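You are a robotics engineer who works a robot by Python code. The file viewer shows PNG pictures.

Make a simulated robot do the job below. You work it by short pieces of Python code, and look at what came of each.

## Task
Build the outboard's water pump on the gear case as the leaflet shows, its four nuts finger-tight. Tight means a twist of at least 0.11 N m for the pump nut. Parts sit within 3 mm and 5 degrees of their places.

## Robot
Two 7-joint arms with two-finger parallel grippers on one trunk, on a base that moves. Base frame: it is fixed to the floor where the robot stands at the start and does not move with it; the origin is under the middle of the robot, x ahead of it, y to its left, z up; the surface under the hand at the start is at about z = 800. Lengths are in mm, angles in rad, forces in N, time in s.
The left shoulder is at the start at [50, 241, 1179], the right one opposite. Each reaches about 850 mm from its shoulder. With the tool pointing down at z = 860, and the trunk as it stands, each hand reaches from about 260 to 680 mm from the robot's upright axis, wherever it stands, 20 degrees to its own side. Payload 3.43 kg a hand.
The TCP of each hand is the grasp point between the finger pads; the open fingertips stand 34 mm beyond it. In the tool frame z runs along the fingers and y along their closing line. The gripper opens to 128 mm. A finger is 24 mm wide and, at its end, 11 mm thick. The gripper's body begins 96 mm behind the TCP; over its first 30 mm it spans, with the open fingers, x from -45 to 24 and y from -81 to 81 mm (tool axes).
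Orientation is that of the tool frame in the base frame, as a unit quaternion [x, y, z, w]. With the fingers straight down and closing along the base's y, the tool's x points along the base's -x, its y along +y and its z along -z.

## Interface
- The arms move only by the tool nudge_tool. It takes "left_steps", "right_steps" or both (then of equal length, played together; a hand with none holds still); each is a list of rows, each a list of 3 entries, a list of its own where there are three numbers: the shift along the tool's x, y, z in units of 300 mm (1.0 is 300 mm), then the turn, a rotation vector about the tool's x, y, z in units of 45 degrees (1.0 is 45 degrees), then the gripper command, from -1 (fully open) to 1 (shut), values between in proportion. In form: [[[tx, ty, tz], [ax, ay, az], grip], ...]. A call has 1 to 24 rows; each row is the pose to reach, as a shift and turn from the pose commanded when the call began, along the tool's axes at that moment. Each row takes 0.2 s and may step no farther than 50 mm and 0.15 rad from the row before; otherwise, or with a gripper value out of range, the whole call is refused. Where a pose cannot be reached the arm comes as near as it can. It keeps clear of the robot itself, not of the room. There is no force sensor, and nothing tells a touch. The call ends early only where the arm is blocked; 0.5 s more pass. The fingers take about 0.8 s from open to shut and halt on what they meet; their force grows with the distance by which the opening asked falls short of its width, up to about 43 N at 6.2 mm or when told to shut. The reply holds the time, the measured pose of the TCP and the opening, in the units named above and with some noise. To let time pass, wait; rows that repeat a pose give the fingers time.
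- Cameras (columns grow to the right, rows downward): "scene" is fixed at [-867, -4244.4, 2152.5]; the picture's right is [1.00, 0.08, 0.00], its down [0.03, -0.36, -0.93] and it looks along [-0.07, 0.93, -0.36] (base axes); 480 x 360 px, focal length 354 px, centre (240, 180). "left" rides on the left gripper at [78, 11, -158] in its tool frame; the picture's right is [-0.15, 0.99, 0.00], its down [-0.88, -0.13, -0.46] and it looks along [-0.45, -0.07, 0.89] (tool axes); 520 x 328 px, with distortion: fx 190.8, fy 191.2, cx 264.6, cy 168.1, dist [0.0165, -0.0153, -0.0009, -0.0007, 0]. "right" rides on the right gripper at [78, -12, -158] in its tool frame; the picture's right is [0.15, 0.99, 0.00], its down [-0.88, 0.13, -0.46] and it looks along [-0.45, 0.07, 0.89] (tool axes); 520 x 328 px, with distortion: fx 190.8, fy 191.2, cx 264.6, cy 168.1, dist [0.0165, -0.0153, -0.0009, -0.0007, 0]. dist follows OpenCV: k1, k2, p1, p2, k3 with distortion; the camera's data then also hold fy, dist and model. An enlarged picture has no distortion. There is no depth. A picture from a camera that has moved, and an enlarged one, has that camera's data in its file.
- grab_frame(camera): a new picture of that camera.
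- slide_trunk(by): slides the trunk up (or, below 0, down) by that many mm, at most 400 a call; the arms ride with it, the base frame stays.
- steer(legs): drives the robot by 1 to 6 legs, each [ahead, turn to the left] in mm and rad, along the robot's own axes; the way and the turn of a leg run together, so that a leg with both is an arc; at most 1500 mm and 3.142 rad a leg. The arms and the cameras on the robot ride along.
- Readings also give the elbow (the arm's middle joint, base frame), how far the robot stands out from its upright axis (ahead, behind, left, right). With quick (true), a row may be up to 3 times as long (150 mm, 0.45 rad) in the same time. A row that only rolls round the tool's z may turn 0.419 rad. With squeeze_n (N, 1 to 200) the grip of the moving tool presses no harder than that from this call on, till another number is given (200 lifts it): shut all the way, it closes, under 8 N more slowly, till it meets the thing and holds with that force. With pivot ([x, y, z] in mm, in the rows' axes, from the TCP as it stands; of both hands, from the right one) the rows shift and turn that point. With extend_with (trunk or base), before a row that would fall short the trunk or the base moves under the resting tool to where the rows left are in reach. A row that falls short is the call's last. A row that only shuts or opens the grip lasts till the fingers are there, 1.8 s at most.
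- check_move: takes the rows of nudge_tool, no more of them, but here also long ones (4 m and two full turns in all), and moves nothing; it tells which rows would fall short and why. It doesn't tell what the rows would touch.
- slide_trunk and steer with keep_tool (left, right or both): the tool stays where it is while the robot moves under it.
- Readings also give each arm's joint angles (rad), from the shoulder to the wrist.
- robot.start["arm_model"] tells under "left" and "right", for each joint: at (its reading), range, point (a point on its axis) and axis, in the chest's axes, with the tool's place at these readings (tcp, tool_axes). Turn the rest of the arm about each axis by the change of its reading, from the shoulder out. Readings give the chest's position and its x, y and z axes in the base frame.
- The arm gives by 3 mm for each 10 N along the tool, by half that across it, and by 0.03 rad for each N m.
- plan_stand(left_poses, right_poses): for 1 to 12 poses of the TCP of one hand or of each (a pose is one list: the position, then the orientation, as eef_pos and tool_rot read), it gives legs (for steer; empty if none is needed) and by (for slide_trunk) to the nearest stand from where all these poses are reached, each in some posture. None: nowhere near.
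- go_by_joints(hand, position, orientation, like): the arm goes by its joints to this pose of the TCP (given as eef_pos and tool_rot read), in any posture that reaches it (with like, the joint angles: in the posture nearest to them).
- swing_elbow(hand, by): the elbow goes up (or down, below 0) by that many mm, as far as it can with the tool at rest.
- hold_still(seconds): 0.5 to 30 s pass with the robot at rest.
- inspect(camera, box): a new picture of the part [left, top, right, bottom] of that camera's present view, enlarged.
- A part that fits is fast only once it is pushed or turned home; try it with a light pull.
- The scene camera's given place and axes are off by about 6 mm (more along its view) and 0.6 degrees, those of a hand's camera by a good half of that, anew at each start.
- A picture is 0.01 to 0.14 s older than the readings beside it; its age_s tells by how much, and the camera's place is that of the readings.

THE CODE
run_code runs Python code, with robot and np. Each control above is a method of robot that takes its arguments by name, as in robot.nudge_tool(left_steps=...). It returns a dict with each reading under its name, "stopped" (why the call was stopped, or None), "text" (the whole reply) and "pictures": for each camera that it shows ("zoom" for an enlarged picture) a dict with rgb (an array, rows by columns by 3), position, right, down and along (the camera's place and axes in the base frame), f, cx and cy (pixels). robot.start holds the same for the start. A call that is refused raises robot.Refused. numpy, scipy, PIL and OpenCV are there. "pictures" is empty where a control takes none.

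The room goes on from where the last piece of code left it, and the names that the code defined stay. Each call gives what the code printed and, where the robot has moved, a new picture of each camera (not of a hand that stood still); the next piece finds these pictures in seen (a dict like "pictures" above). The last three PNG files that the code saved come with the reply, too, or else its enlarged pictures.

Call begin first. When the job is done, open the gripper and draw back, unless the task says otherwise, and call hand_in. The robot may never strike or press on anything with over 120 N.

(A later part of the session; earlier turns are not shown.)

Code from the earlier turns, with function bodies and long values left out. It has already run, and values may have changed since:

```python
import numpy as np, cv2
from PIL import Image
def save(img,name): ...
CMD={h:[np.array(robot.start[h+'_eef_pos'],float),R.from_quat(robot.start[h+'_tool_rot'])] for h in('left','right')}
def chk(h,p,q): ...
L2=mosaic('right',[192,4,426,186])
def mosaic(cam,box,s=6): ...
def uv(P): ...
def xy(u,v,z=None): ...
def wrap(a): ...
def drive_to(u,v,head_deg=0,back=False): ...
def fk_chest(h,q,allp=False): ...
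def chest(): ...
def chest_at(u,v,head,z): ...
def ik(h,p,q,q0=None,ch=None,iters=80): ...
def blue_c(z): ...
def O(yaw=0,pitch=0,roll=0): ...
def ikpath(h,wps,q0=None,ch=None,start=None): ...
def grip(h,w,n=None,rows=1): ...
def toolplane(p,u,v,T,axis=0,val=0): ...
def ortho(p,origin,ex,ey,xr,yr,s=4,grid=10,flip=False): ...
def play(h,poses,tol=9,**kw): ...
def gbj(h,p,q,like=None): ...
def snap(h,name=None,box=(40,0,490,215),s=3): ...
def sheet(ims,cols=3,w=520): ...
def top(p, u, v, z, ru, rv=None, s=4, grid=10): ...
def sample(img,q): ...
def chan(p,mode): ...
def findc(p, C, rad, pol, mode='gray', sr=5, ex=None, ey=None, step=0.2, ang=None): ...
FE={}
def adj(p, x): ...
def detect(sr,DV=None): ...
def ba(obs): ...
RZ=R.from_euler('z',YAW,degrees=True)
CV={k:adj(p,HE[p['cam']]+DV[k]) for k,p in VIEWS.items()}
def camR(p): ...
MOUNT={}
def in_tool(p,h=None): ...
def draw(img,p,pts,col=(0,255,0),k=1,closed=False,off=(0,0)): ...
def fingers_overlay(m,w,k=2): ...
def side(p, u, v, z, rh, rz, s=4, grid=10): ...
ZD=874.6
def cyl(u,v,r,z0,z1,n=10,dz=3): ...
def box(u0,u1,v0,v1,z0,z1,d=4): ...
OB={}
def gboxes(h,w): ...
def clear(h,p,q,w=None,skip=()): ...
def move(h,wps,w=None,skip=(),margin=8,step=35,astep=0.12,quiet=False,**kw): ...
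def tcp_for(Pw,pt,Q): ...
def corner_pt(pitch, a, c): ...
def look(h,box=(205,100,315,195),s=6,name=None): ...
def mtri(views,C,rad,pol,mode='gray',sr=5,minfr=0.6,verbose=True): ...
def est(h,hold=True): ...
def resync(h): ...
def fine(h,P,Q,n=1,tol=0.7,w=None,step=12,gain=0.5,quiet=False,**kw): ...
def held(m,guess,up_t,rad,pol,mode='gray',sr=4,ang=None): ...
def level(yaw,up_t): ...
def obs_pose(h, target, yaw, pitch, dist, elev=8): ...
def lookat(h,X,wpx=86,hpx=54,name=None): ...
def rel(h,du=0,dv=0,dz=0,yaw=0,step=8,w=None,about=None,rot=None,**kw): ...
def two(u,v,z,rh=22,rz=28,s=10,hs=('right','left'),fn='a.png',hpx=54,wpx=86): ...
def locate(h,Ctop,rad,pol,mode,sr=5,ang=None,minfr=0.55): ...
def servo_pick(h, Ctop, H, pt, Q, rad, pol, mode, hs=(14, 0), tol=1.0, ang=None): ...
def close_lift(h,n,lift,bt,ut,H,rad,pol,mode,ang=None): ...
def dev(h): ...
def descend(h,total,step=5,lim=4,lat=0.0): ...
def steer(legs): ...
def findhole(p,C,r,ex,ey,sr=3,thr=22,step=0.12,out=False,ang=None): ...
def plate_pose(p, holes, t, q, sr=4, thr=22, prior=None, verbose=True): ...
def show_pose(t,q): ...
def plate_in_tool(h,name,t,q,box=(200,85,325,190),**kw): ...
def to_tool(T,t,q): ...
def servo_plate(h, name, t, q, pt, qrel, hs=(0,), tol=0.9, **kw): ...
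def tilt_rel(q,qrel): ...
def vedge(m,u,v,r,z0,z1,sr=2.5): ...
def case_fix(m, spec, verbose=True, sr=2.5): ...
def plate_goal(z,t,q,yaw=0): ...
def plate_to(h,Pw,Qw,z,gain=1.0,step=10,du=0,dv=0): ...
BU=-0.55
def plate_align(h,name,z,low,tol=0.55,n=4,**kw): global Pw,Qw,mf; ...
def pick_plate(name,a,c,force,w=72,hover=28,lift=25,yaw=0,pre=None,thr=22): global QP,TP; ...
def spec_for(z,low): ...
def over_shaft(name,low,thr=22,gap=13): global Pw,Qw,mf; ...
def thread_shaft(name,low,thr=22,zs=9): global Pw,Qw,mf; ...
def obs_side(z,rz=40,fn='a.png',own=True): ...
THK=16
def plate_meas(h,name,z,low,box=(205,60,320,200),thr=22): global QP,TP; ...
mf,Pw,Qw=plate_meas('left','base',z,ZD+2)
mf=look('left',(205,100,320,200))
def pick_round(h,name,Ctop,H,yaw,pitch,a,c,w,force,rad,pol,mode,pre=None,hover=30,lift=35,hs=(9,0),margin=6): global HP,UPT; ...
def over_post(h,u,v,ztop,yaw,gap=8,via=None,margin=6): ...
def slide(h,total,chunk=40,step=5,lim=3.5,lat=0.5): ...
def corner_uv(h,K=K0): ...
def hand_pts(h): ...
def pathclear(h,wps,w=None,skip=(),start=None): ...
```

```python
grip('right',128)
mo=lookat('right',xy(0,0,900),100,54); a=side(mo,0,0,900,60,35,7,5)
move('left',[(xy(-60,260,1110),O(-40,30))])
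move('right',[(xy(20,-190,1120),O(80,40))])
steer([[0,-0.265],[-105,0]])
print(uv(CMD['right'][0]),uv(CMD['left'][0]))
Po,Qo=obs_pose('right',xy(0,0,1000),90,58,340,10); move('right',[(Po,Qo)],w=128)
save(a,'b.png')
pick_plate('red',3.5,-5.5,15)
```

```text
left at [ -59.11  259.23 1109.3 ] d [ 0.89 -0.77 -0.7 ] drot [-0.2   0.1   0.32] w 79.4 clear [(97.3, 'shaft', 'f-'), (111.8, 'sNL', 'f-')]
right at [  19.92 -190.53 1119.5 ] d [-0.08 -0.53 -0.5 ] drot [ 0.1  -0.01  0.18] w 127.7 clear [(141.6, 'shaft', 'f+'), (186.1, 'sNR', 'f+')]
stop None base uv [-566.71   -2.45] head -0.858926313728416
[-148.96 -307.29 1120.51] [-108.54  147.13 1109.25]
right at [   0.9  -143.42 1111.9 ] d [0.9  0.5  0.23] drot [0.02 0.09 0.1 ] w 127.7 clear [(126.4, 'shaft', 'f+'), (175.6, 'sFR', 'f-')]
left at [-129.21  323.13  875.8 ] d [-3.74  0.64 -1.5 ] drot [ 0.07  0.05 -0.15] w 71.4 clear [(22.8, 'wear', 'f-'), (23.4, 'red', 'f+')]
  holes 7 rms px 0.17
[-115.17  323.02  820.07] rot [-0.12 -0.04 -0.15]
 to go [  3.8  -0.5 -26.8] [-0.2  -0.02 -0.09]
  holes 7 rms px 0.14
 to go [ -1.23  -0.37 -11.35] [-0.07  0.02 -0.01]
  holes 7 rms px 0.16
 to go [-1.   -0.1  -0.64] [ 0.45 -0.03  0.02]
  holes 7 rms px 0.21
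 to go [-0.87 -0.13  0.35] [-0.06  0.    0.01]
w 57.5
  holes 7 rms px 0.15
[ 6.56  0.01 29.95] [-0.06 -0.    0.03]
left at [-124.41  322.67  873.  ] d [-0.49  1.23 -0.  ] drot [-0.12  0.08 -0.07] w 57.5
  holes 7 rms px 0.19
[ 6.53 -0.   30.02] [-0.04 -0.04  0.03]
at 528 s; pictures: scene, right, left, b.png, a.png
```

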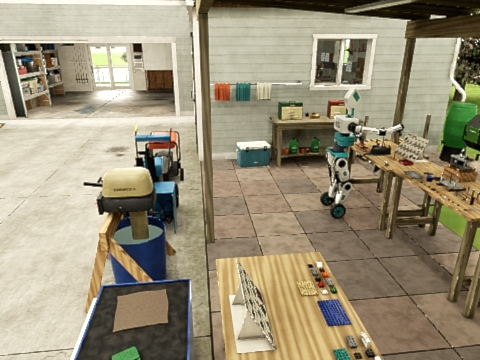

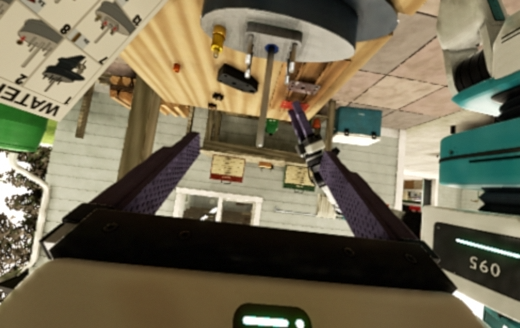

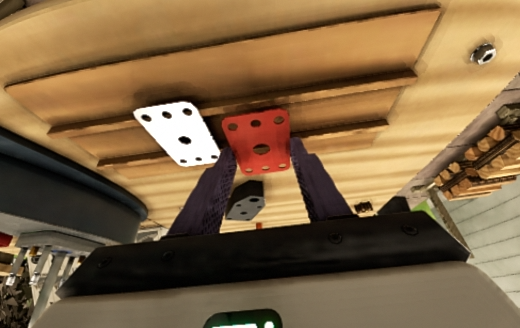

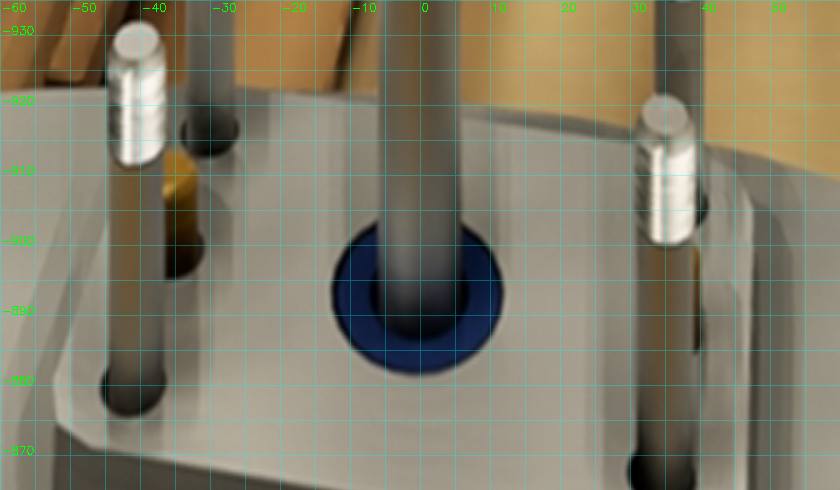

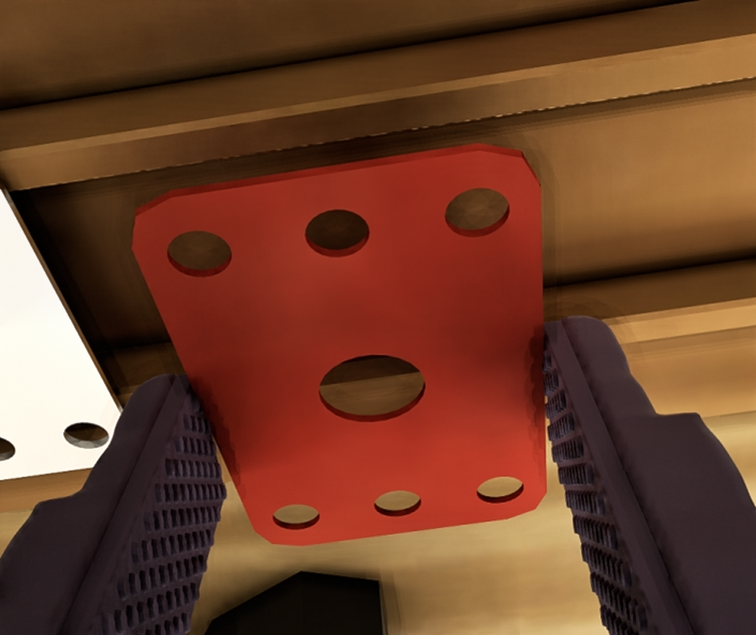

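```python
def thread_shaft(name,low,thr=22,zs=9,tol=1.6):
    global mf,Pw,Qw
    z=1064.6+5+THK
    for i in range(3):
        plate_to('left',Pw,Qw,z,du=BU,gain=0.8); mf,Pw,Qw=plate_meas('left',name,z,low,thr=thr)
        if np.linalg.norm(uv(Pw)[:2]-[BU,0])<tol: break
    else: raise RuntimeError('not centred')
    z=1064.6-8+THK; plate_to('left',Pw,Qw,z,du=BU,gain=0.6,step=4); mf,Pw,Qw=plate_meas('left',name,z,low,thr=thr)
    assert abs(Pw[2]-z)<3 and np.degrees((Qw*RZ.inv()).magnitude())<1.5
    z=940+zs+THK; plate_to('left',Pw,Qw,z,du=BU,gain=0.6,step=8); mf,Pw,Qw=plate_meas('left',name,z,low,thr=thr)
THK=1.5; over_shaft('red',893); thread_shaft('red',893)
ok=plate_align('left','red',940+5+THK,893,tol=0.7); print(ok); mo=obs_side(935,40)
```

```text
left at [  -9.22    2.5  1120.7 ] d [0.12 2.52 0.33] drot [0.1  0.   0.02] w 57.5 clear [(19.9, 'shaft', 'f+'), (38.4, 'rails', 'f+')]
fine left err [ 0.31  0.7  -0.07] [ 0.01 -0.08 -0.15]
 plate [  -0.05    1.72 1079.28] rot [ 0.17 -0.08 -0.07] lag 0.1 fix [-0.59  0.94] 
 plate [   0.04    0.27 1070.2 ] rot [-0.1   0.08 -0.03] lag -1.2 fix [0.13 0.06] 
 plate [  -2.08    0.56 1058.61] rot [ 0.04 -0.02 -0.06] lag -0.4 fix [ 1.31 -0.68] 
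 plate [ -1.38  -0.29 950.54] rot [ 0.1   0.01 -0.11] lag -0.3 fix [0.6  0.16] 
 plate [ -0.66  -0.49 946.51] rot [ 0.1  -0.07 -0.09] lag -0.4 fix [0.16 0.66] 
True
at 542 s; pictures: scene, left, a.png
```

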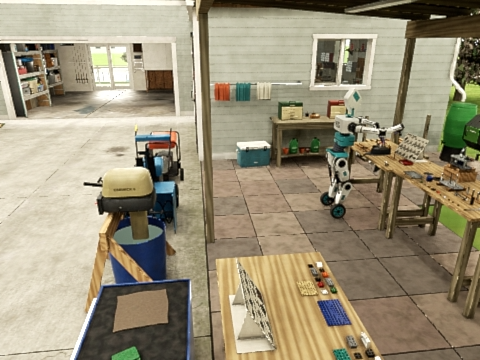

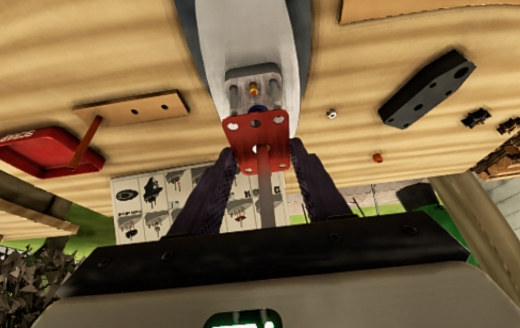

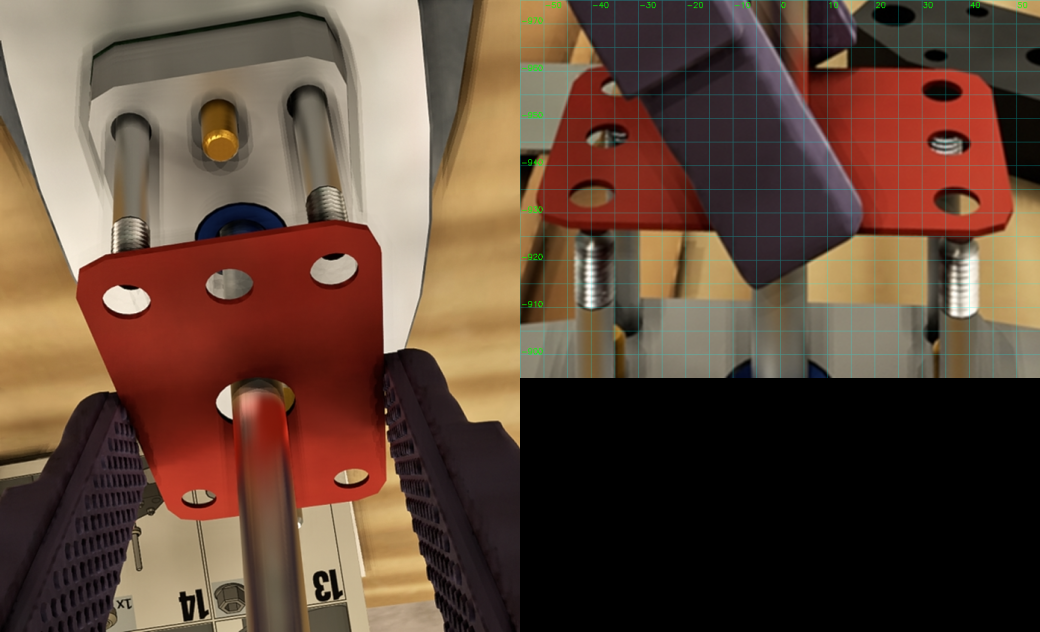

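```python
BU=-0.25
rel('left',0.5,0.4,-2.5,step=3); ok=descend('left',10,5,lim=3)
mf=look('left',(205,100,320,200)); a=mf['rgb']
if ok:
    rel('left',0,0,-24,step=5); ok=descend('left',10,5,lim=3)
print(corner_uv('left',np.array([12,0,34.])))
mf=look('left',(205,100,320,200)); mo=obs_side(900,30); b=np.array(Image.open('a.png')); save(np.hstack([cv2.resize(a,(520,b.shape[0])),b]),'a.png')
```

```text
left at [ -9.81   0.07 972.  ] d [-2.05  0.89 -1.41] drot [ 0.21  0.03 -0.26] w 57.5
 down 5.0 z 969.5 dev [-2.1 -0.3  1.1] [ 0.2  0.  -0.3]
 down 10.0 z 964.0 dev [-1.6  0.6  0.6] [ 0.2 -0.  -0.2]
left at [ -9.56  -1.2  938.7 ] d [-1.79 -0.39 -0.71] drot [ 0.21  0.03 -0.26] w 57.5
 down 5.0 z 934.5 dev [-1.4  0.   0.1] [ 0.2  0.2 -0.3]
 down 10.0 z 930.5 dev [-1.9  1.2  1.1] [0.1 0.2 0.3]
[ -3.18   0.39 894.96]
at 552 s; pictures: scene, left, a.png
```

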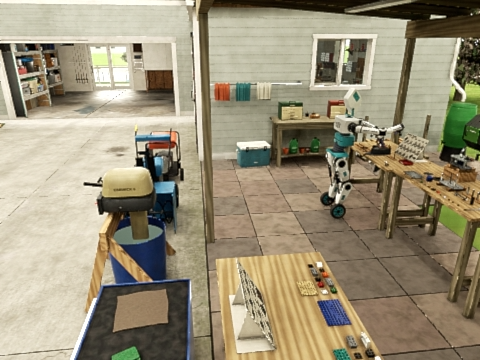

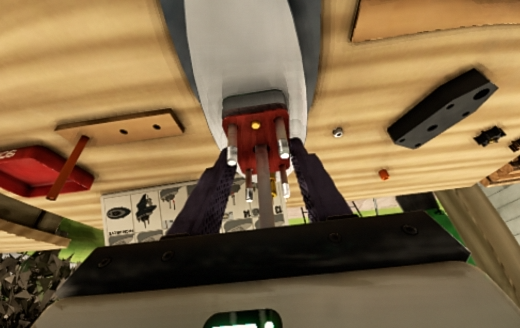

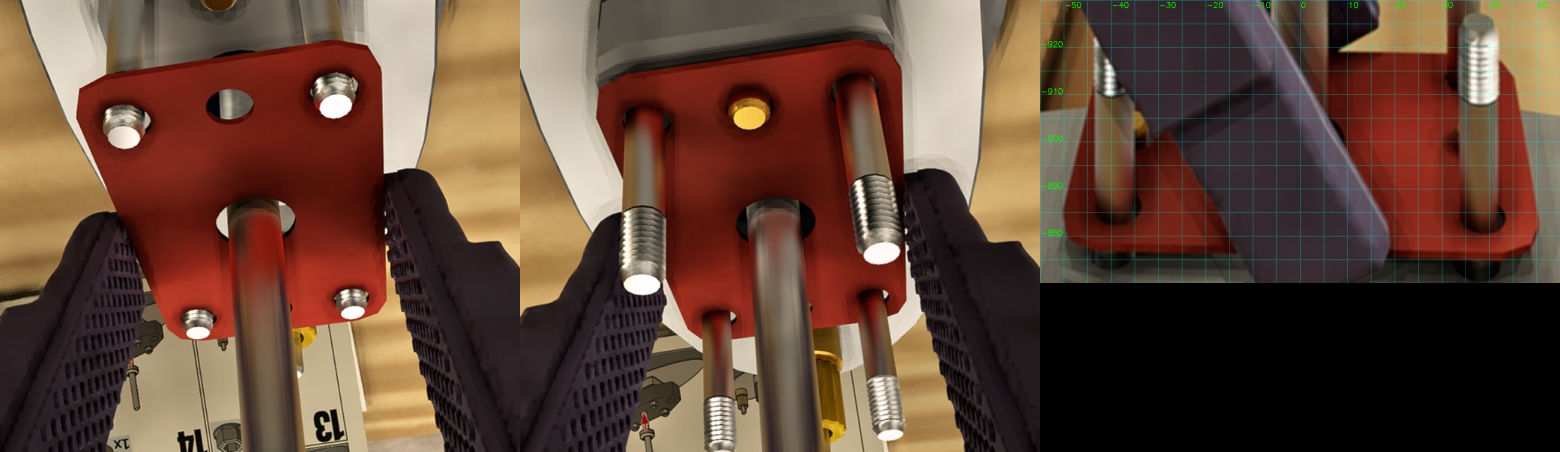

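```python
rel('left',0,0,-2,step=2); grip('left',72); rel('left',-35,0,70,step=15)
mo=lookat('right',xy(0,0,895),86,54); a=side(mo,0,0,888,55,35,7,5); ml=lookat('left',xy(0,0,895),86,70)
save(sheet([ml['rgb'],a],2,560),'b.png')
OB['stack']=box(-47,47,-29,29,ZD,893.8,3)
pick_plate('wear',3.5,-6,20,pre=[(xy(-80,0,1040),CMD['left'][1]),(xy(-100,200,1030),O(0,30))])
```

```text
left at [ -9.51   0.52 928.5 ] d [-1.75  1.34  1.09] drot [0.15 0.4  0.07] w 57.5
left at [-42.8   -0.08 997.5 ] d [-0.03  0.74  0.09] drot [ 0.08 -0.06  0.18] w 72.0
left at [-129.86  239.9   875.2 ] d [-0.22 -0.3  -2.31] drot [-0.05  0.06  0.29] w 72.0 clear [(23.2, 'wear', 'f-'), (33.3, 'rails', 'f-')]
  holes 6 rms px 0.10
[-119.92  240.74  820.26] rot [-0.01  0.07 -0.12]
 to go [ -0.36   0.25 -26.45] [ 0.04 -0.16 -0.32]
  holes 6 rms px 0.11
 to go [  2.9   -0.19 -11.62] [ 0.06 -0.14  0.21]
  holes 6 rms px 0.07
 to go [-1.02 -0.68 -1.03] [ 0.06 -0.15  0.2 ]
  holes 6 rms px 0.14
 to go [ 0.73 -0.    0.43] [-0.42  0.36 -0.31]
  holes 6 rms px 0.12
 to go [-0.47 -0.35  0.18] [ 0.01 -0.18  0.2 ]
w 57.6
  holes 5 rms px 0.14
[ 6.22 -0.03 30.27] [ 0.09 -0.21  0.18]
left at [-129.26  241.82  874.1 ] d [-1.83  2.08  0.28] drot [ 0.13  0.19 -0.12] w 57.6
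  holes 5 rms px 0.11
[ 6.29 -0.02 30.1 ] [ 0.08 -0.16  0.16]
at 569 s; pictures: scene, left, b.png, a.png
```

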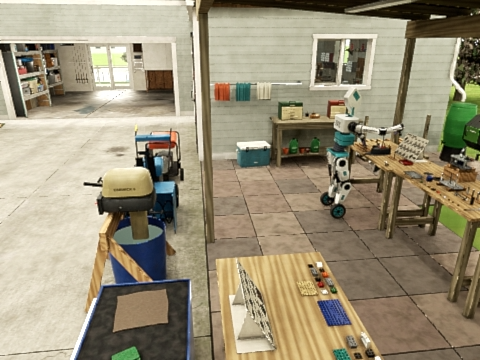

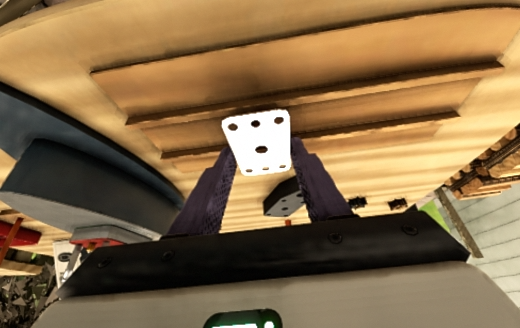

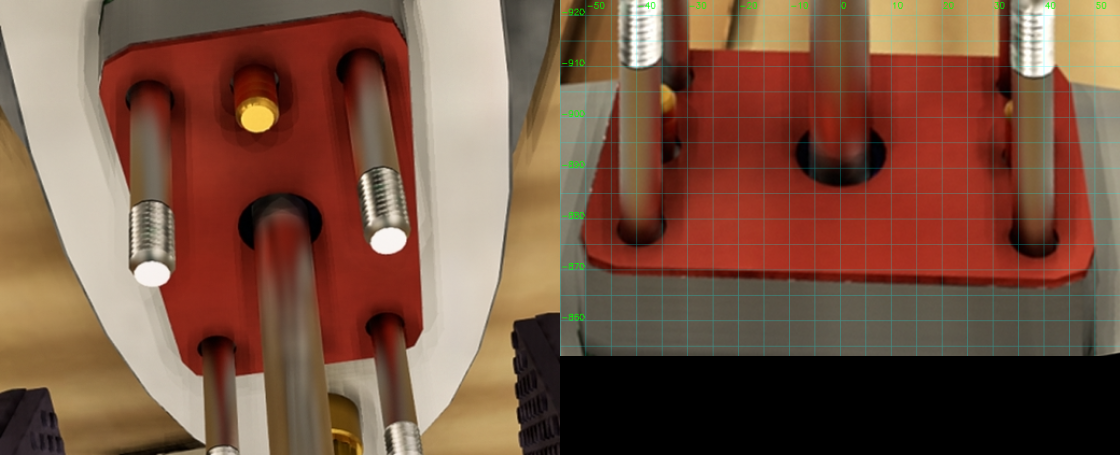

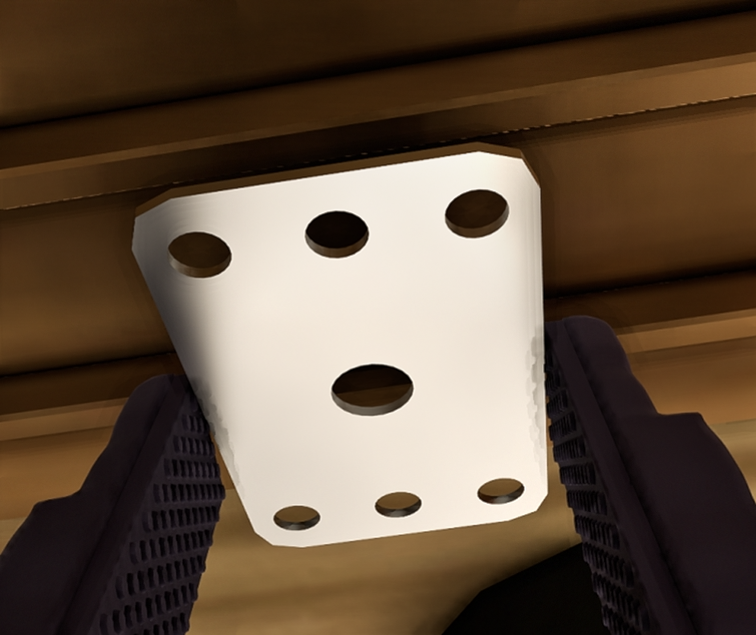

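```python
THK=2.0; over_shaft('wear',895); thread_shaft('wear',895,tol=1.1)
ok=plate_align('left','wear',940+5+THK,895,tol=0.7); print(ok); mo=obs_side(935,40)
```

```text
left at [ -10.64   -1.5  1120.8 ] d [-1.11 -1.59 -0.03] drot [-0.04 -0.06 -0.17] w 57.6 clear [(20.4, 'shaft', 'f-'), (40.8, 'rails', 'f+')]
fine left err [ 0.11 -1.62 -0.02] [ 0.02 -0.02 -0.16]
 plate [   0.63   -1.13 1079.38] rot [ 0.19 -0.03 -0.14] lag -0.1 fix [-0.23 -0.14] 
 plate [  -0.4     0.58 1071.85] rot [0.11 0.03 0.44] lag 0.3 fix [ 0.71 -0.8 ] 
 plate [  -1.12    1.12 1058.85] rot [ 0.12 -0.09 -0.08] lag 0.7 fix [0.4 0.4] 
 plate [ -0.16  -0.27 949.7 ] rot [-0.44 -0.25 -0.22] lag -0.3 fix [ 0.61 -0.04] SLIP [-0.31 -0.    0.89] [-0.09 -0.24 -0.12]
 plate [  0.15   0.55 946.56] rot [0.09 0.36 0.22] lag -0.9 fix [0.95 1.2 ] 
True
at 583 s; pictures: scene, left, a.png
```

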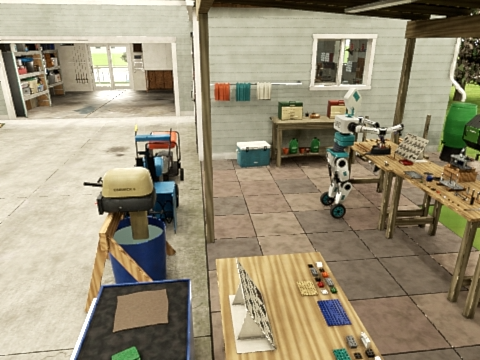

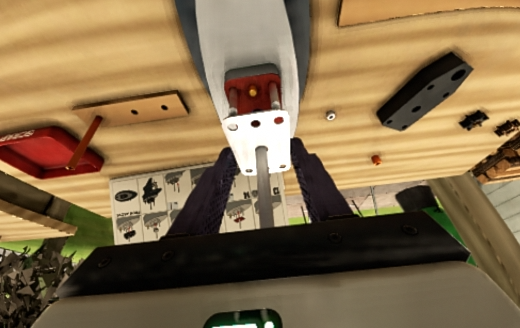

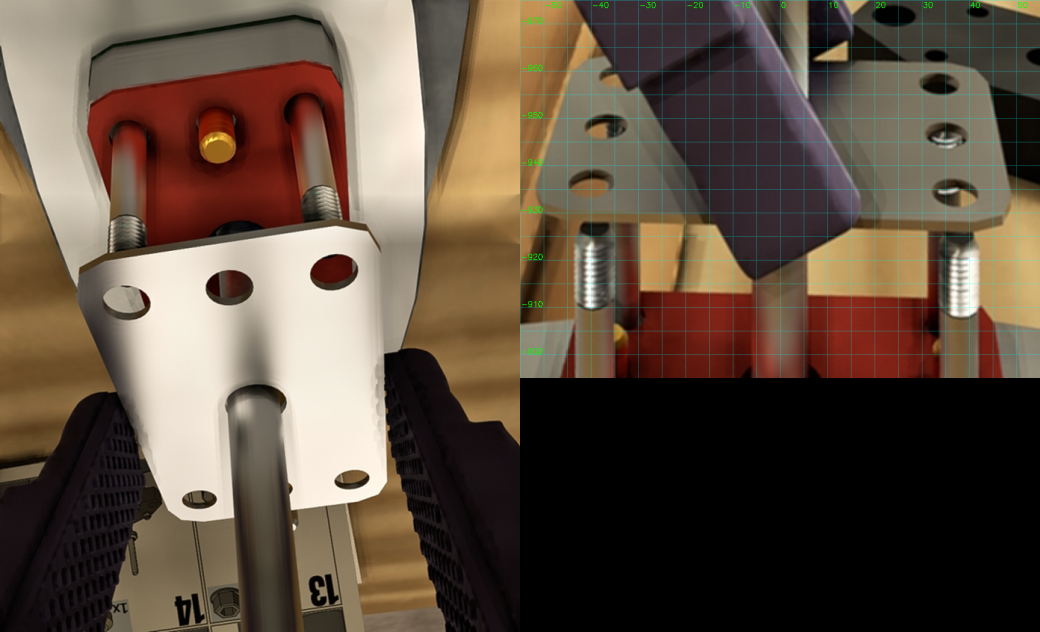

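```python
rel('left',0.7,-0.4,-2.5,step=3); ok=descend('left',10,5,lim=3)
mf=look('left',(205,100,320,200)); a=mf['rgb']
if ok:
    rel('left',0,0,-24,step=5); ok=descend('left',9,4.5,lim=3)
print(corner_uv('left',np.array([12,0,34.])))
mf=look('left',(205,100,320,200)); mo=obs_side(900,30); b=np.array(Image.open('a.png')); save(np.hstack([cv2.resize(a,(520,b.shape[0])),b]),'a.png')
```

```text
left at [-10.01  -0.4  973.7 ] d [-1.22  0.68 -1.1 ] drot [0.14 0.19 0.24] w 57.6
 down 5.0 z 970.6 dev [-1.2  0.5  0.8] [0.  0.2 0.3]
 down 10.0 z 966.3 dev [-2.1  1.8  1.5] [-0.2 -0.2 -0.1]
left at [-10.91   0.19 940.6 ] d [-2.12  1.27 -0.2 ] drot [-0.19 -0.    0.03] w 57.6
 down 4.5 z 936.4 dev [-1.5  1.3  0.1] [-0.1  0.1  0.2]
 down 9.0 z 932.1 dev [-1.3  1.1  0.3] [-0.1  0.1  0.2]
[ -3.83   0.1  896.63]
at 592 s; pictures: scene, left, a.png
```

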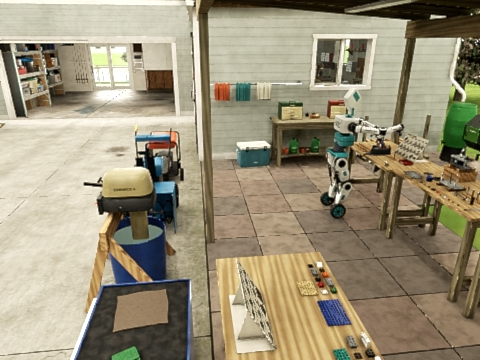

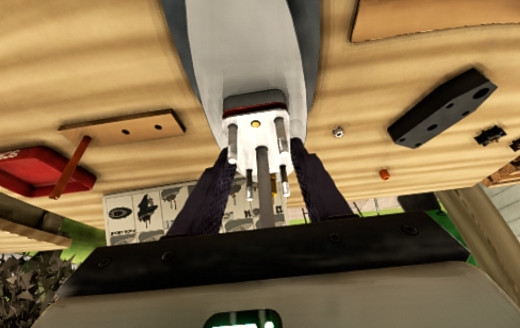

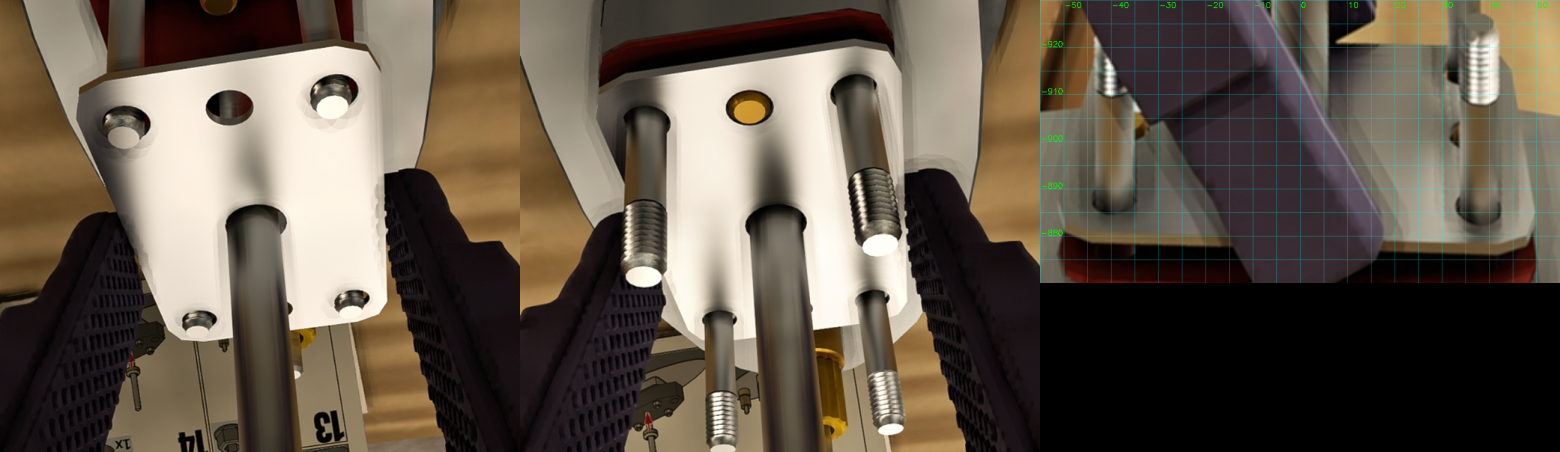

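```python
rel('left',0,0,-2.5,step=2); grip('left',72); rel('left',-35,0,70,step=15)
mo=lookat('right',xy(0,0,895),86,54); a=side(mo,0,0,888,55,35,7,5); ml=lookat('left',xy(0,0,895),86,70)
save(sheet([ml['rgb'],a],2,560),'b.png')
OB['stack']=box(-47,47,-29,29,ZD,895.8,3)
im=L2['rgb'][::-1,::-1]
def crop(cx,cy,w,h,k): return cv2.resize(im[int(cy-h/2):int(cy+h/2),int(cx-w/2):int(cx+w/2)],None,fx=k,fy=k,interpolation=cv2.INTER_LANCZOS4)
save(np.hstack([crop(660+345/1.6,850/1.6,100,120,5),crop(660+655/1.6,915/1.6,100,120,5),crop(660+481/1.6,640/1.6,60,60,10)]),'a.png')
```

```text
left at [-10.83   0.07 929.5 ] d [-2.04  1.15  0.2 ] drot [-0.19 -0.    0.03] w 57.6
left at [-44.36   1.77 999.3 ] d [-0.57  2.85 -0.  ] drot [-0.19 -0.    0.03] w 71.7
at 597 s; pictures: scene, left, b.png, a.png
```

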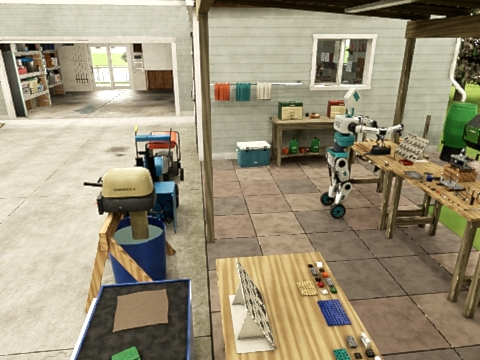

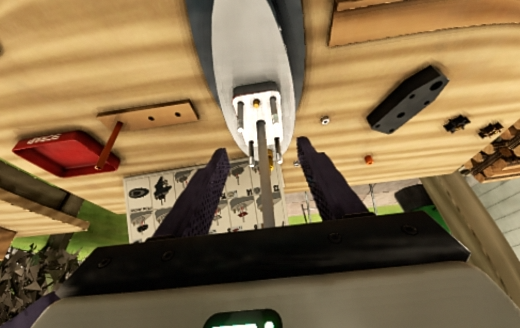

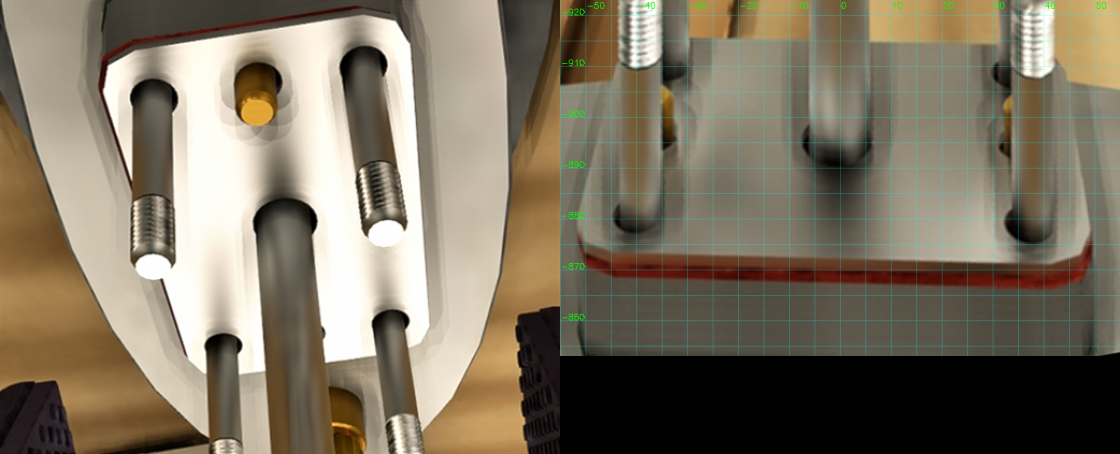

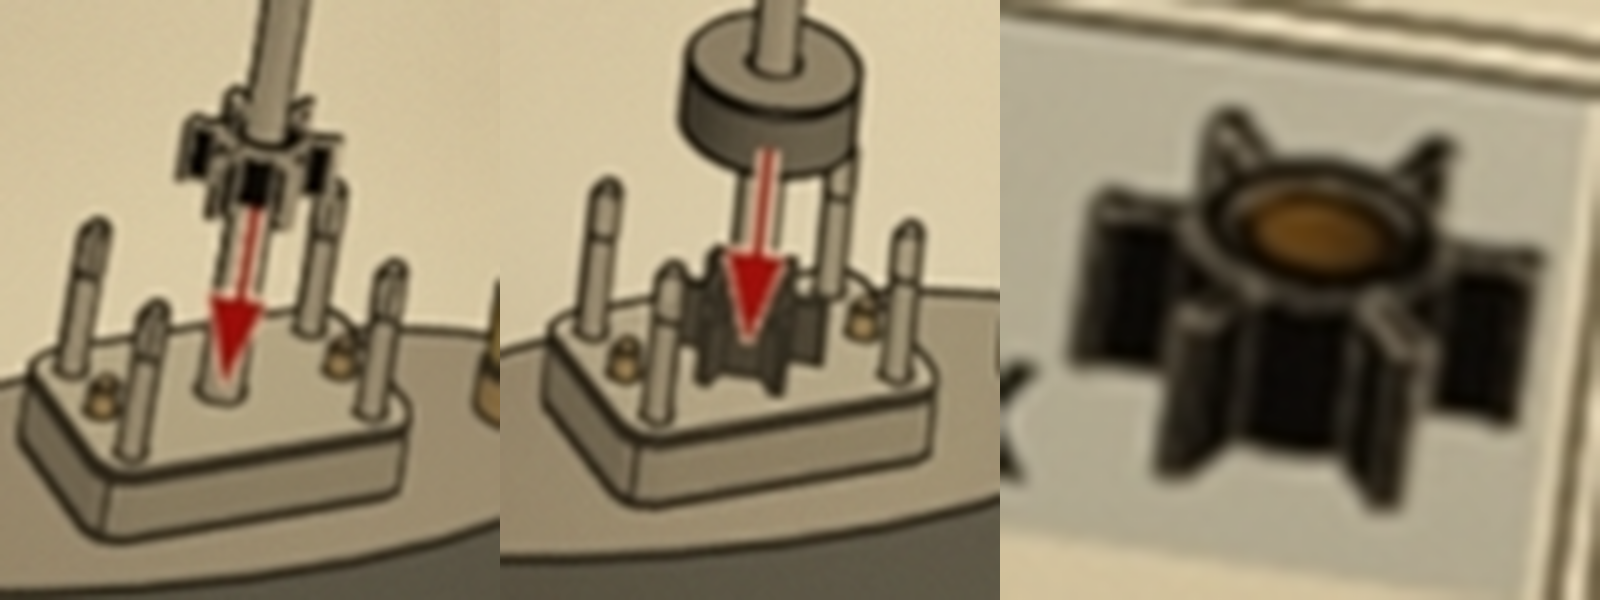

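```python
C=FE['imp1'][0].copy(); C[2]=816.4
Q=O(30,30); pt=corner_pt(30,3.5,2); P=tcp_for(C+[0,0,-16+40],pt,Q)
move('left',[(xy(-80,0,1040),CMD['left'][1]),(xy(-60,200,1030),O(0,30)),(xy(110,380,990),Q)],w=62)
print(chk('left',P-[0,0,40],Q))
move('left',[(P,Q)])
m=lookat('left',C); m2=lookat('left',xy(211,535,816))
save(sheet([np.clip(m['rgb']*1.3,0,255).astype(np.uint8),m2['rgb'],np.clip(top(m,*uv(C),26,s=10,grid=0)*1.5,0,255).astype(np.uint8)],3,520),'a.png')
```

```text
left at [109.32 380.9  988.4 ] d [-0.68  0.9  -1.6 ] drot [0.04 0.34 0.3 ] w 62.0 clear [(33.7, 'shaft', 'f+'), (35.6, 'sNL', 'f+')]
True
left at [159.02 419.7  877.7 ] d [-1.77 -0.66 -0.14] drot [0.04 0.34 0.3 ] w 62.0 clear [(27.5, 'imp1', 'f-'), (42.2, 'table', 'f+')]
at 602 s; pictures: scene, left, a.png
```

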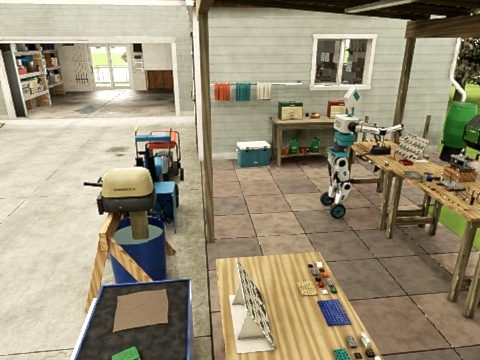

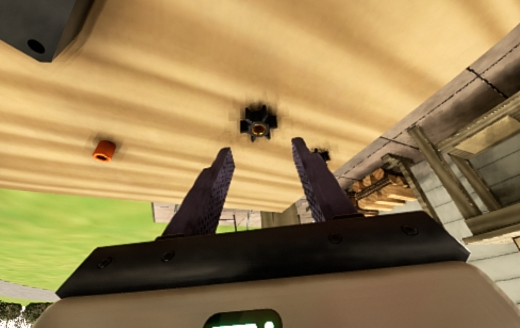

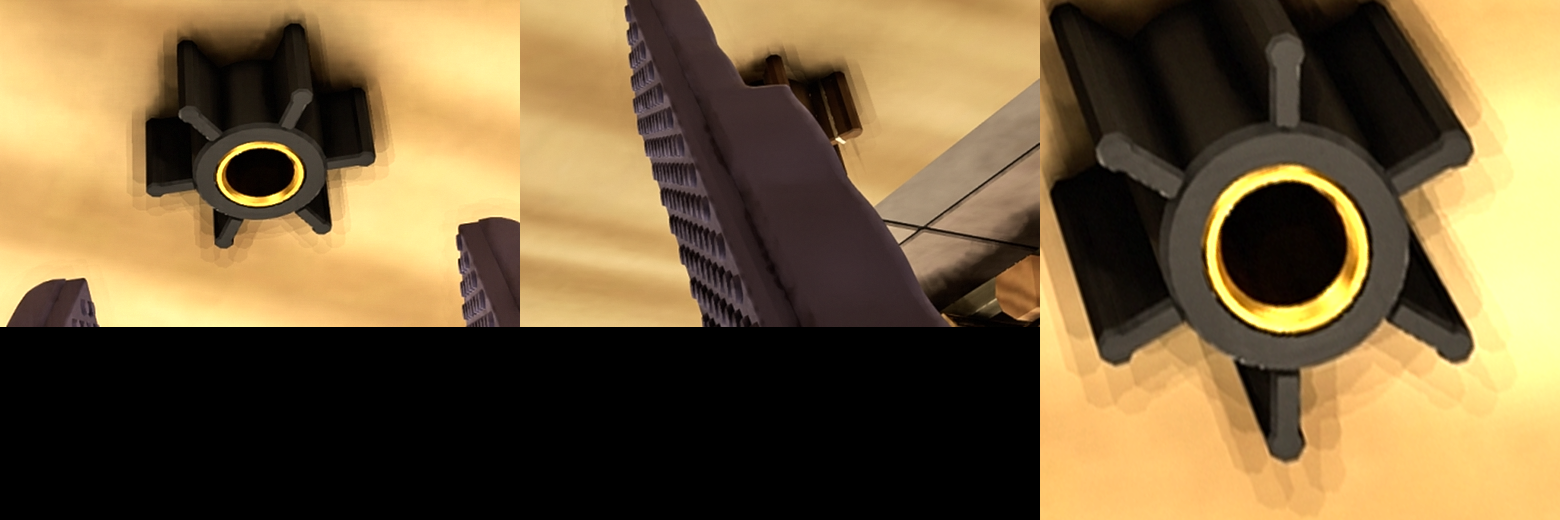

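```python
a=side(m,*uv(C)[:2],810,28,28,9,5)
C[2]=817.2; HI=17.0
m,bt,ut=servo_pick('left',C,HI,pt,Q,[8.0,8.2,8.4],-1,'R',hs=(12,0))
HP=close_lift('left',15,30,bt,ut,HI,[8.0,8.2,8.4],-1,'R'); UPT=ut; del OB['imp1']
b=np.array(Image.open('a.png')); save(np.clip(np.hstack([cv2.resize(a,(320,320)),b])*1.4,0,255),'a.png')
```

```text
part [168.66 424.14 817.2 ] r 8.0 fr 0.95 to go [  2.71  -0.1  -39.36]
 part [170.3  425.45 817.2 ] r 8.0 fr 0.94 to go [  1.72  -1.25 -11.72]
 part [168.22 424.77 817.2 ] r 8.0 fr 0.97 to go [-0.86 -1.02  0.82]
 part [170.94 425.82 817.2 ] r 8.2 fr 0.99 to go [ 1.56 -0.   -1.06]
 part [170.06 425.07 817.2 ] r 8.0 fr 0.96 to go [ 0.77  0.73 -1.18]
left at [163.19 419.15 869.  ] d [-2.77  1.2   0.47] drot [-0.13 -0.11  0.03] w 42.1
w 42.1 42.1 before [ 1.14  0.26 24.31] held [(array([ 1.06, -0.11, 24.36]), 8.0, 0.97), (array([ 1.07, -0.11, 24.35]), 8.0, 0.96)]
at 614 s; pictures: scene, left, a.png
```

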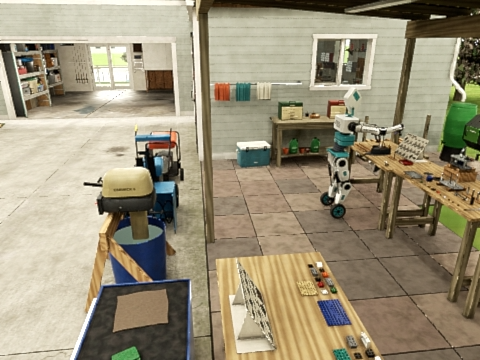

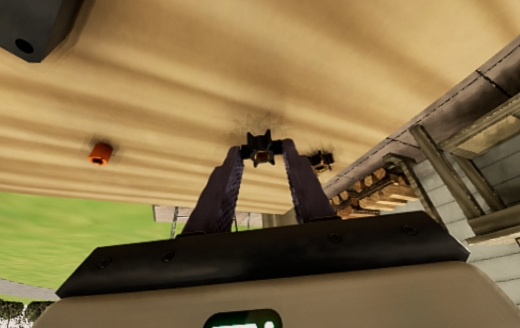

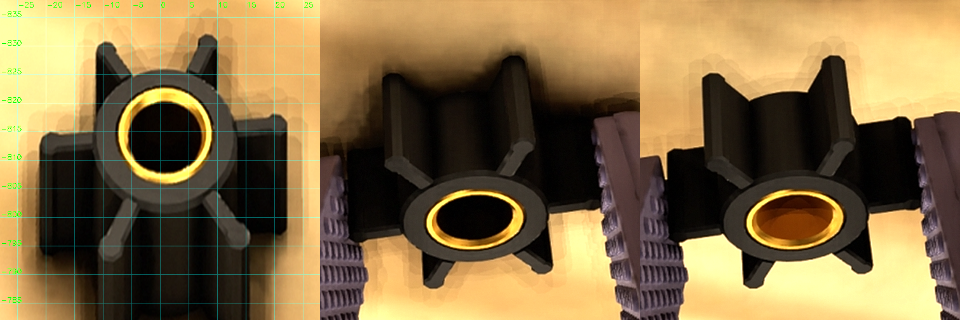

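```python
top_t=HP+HI*UPT; ray_t=top_t-MOUNT['left'][0]; top_t=top_t+ray_t*(1.0/(ray_t@UPT)); HI=18.0; HP=top_t-HI*UPT; print(HP)
over_post('left',0,0,1064.6,0,via=[(xy(140,400,1000),CMD['left'][1]),(xy(-10,160,1140),level(0,UPT))])
ms=two(0,0,1075,rh=28,rz=24,s=9,hs=('left','right'))
```

```text
[10.77 -0.01 38.38]
left at [  -9.75    1.38 1136.9 ] d [0.18 1.41 0.7 ] drot [0.15 0.24 0.24] w 42.1 clear [(35.8, 'shaft', 'f-'), (46.0, 'table', 'f+')]
fine left err [-2.45  0.5   1.02] [0.03 0.18 0.23]
left right=(-0.08,-1.00) tan elev 0.84 dist 203
right right=(1.00,0.03) tan elev 0.16 dist 320
at 622 s; pictures: scene, left, a.png
```

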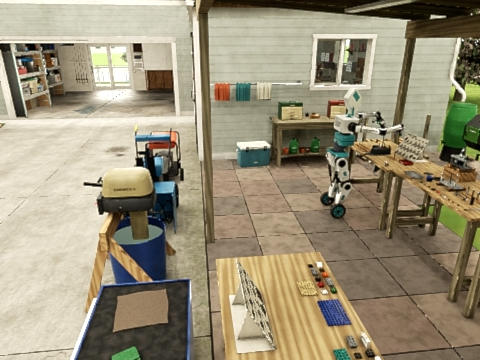

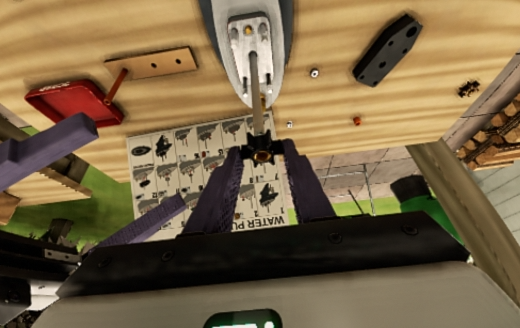

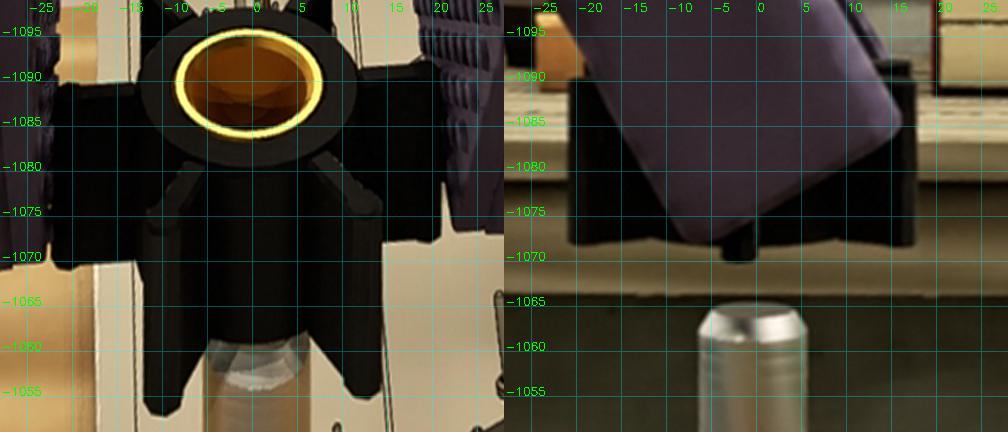

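```python
rel('left',1.1,-0.9,-4.5,step=3)
ok=descend('left',15,5,lim=3.5)
print(clear('left',CMD['left'][0]-[0,0,158],CMD['left'][1],52))
if ok: ok=slide('left',150,lim=4)
ms=two(0,0,905,rh=36,rz=24,s=7,hs=('left','right'))
```

```text
left at [ -10.24   -0.56 1107.8 ] d [-0.68  0.22  0.79] drot [0.02 0.09 0.14] w 42.1
 down 5.0 z 1101.1 dev [-0.4  1.  -0.9] [0.  0.2 0.2]
 down 10.0 z 1096.9 dev [-0.6  0.3 -0.1] [0.  0.4 0.1]
 down 15.0 z 1092.0 dev [-0.   0.9 -0. ] [0.  0.3 0.1]
[(2.7, 'stack', 'f-'), (5.4, 'sNL', 'f+root'), (6.4, 'sNR', 'f-root'), (13.2, 'shaft', 'side')]
 down 40.0 z 1053.5 dev [-0.1  0.9  1.5] [0.1 0.2 0.3]
 down 80.0 z 1013.9 dev [0.1 0.6 1.9] [0.  0.3 0.1]
 down 120.0 z 972.9 dev [-0.3  1.   0.9] [0.1 0.3 0.2]
 down 150.0 z 943.5 dev [-0.6  0.8  1.5] [-0.   0.2  0.2]
left right=(-0.08,-1.00) tan elev 0.86 dist 203
right right=(1.00,0.03) tan elev 0.70 dist 386
at 636 s; pictures: scene, left, a.png
```

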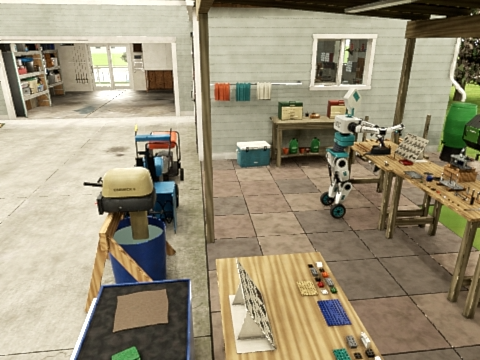

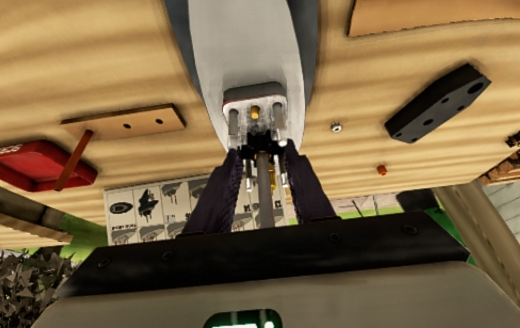

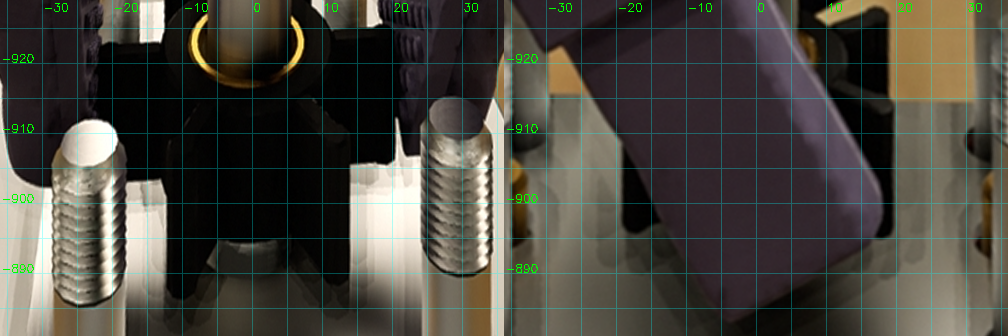

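```python
descend('left',12,4,lim=3.0); print(corner_uv('left',np.array([12,0,34.])))
rel('left',0,0,1.5); grip('left',56); rel('left',-35,0,70,step=15)
mo=lookat('right',xy(0,0,900),86,54); a=side(mo,0,0,895,55,35,7,5); ml=lookat('left',xy(0,0,905),86,70)
save(sheet([ml['rgb'],a,top(ml,0,0,913,30,s=9,grid=10)],3,480),'b.png')
OB['impOn']=cyl(0,0,21.3,896,914)
Po,Qo=obs_pose('left',xy(0,0,1000),-90,58,350,10)
move('left',[(xy(-80,10,1060),CMD['left'][1]),(xy(-60,150,1100),O(-45,40)),(Po,Qo)],w=100)
C=xy(-169,-460,822); Q=O(-5,30); pt=corner_pt(30,4,8); P=tcp_for(C+[0,0,-22+35],pt,Q)
move('right',[(xy(-60,-300,1080),O(45,40)),(P+[0,0,90],Q),(P,Q)],w=70)
m=lookat('right',C); save(np.hstack([side(m,-169,-460,812,30,30,8,5),top(m,-169,-460,822,30,s=8,grid=5)]),'a.png')
print(mtri([m,CV['R6']],C,[6.4,6.7,7.0,7.3],1,'gray'),uv(m['position']))
```

```text
down 4.0 z 938.9 dev [-0.7  1.1  0.9] [-0.1  0.3  0.2]
 down 8.0 z 935.7 dev [-0.7  1.1  1.6] [-0.1  0.2  0.1]
 down 12.0 z 934.6 dev [-0.7  1.5  4.5] [0.  0.  0.2]
 lagging: stop
[ -3.67   0.77 899.08]
left at [ -9.65   1.36 933.9 ] d [-0.09  2.14  2.39] drot [-0.01  0.09  0.25] w 42.1
left at [ -46.15   -0.52 1000.9 ] d [-1.59  0.25 -0.61] drot [ 0.01 -0.02  0.14] w 55.6
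left at [  -0.5   155.72 1115.1 ] d [-0.5   0.88 -1.29] drot [-0.24  0.25 -0.17] w 100.5 clear [(42.4, 'otherhand', 'body'), (45.8, 'sNR', 'f-')]
right at [-180.04 -459.68  879.5 ] d [-0.47 -0.6   1.06] drot [-0.11  0.05  0.16] w 69.7 clear [(22.3, 'cup', 'f-'), (42.8, 'table', 'f+')]
[-171.71 -461.68  820.32] [0.01 0.01] [(7.3, 1.0), (6.4, 1.0)]
[ 570.56 -192.11  820.32] [-323.98 -457.32  975.55]
at 654 s; pictures: scene, right, left, b.png, a.png
```

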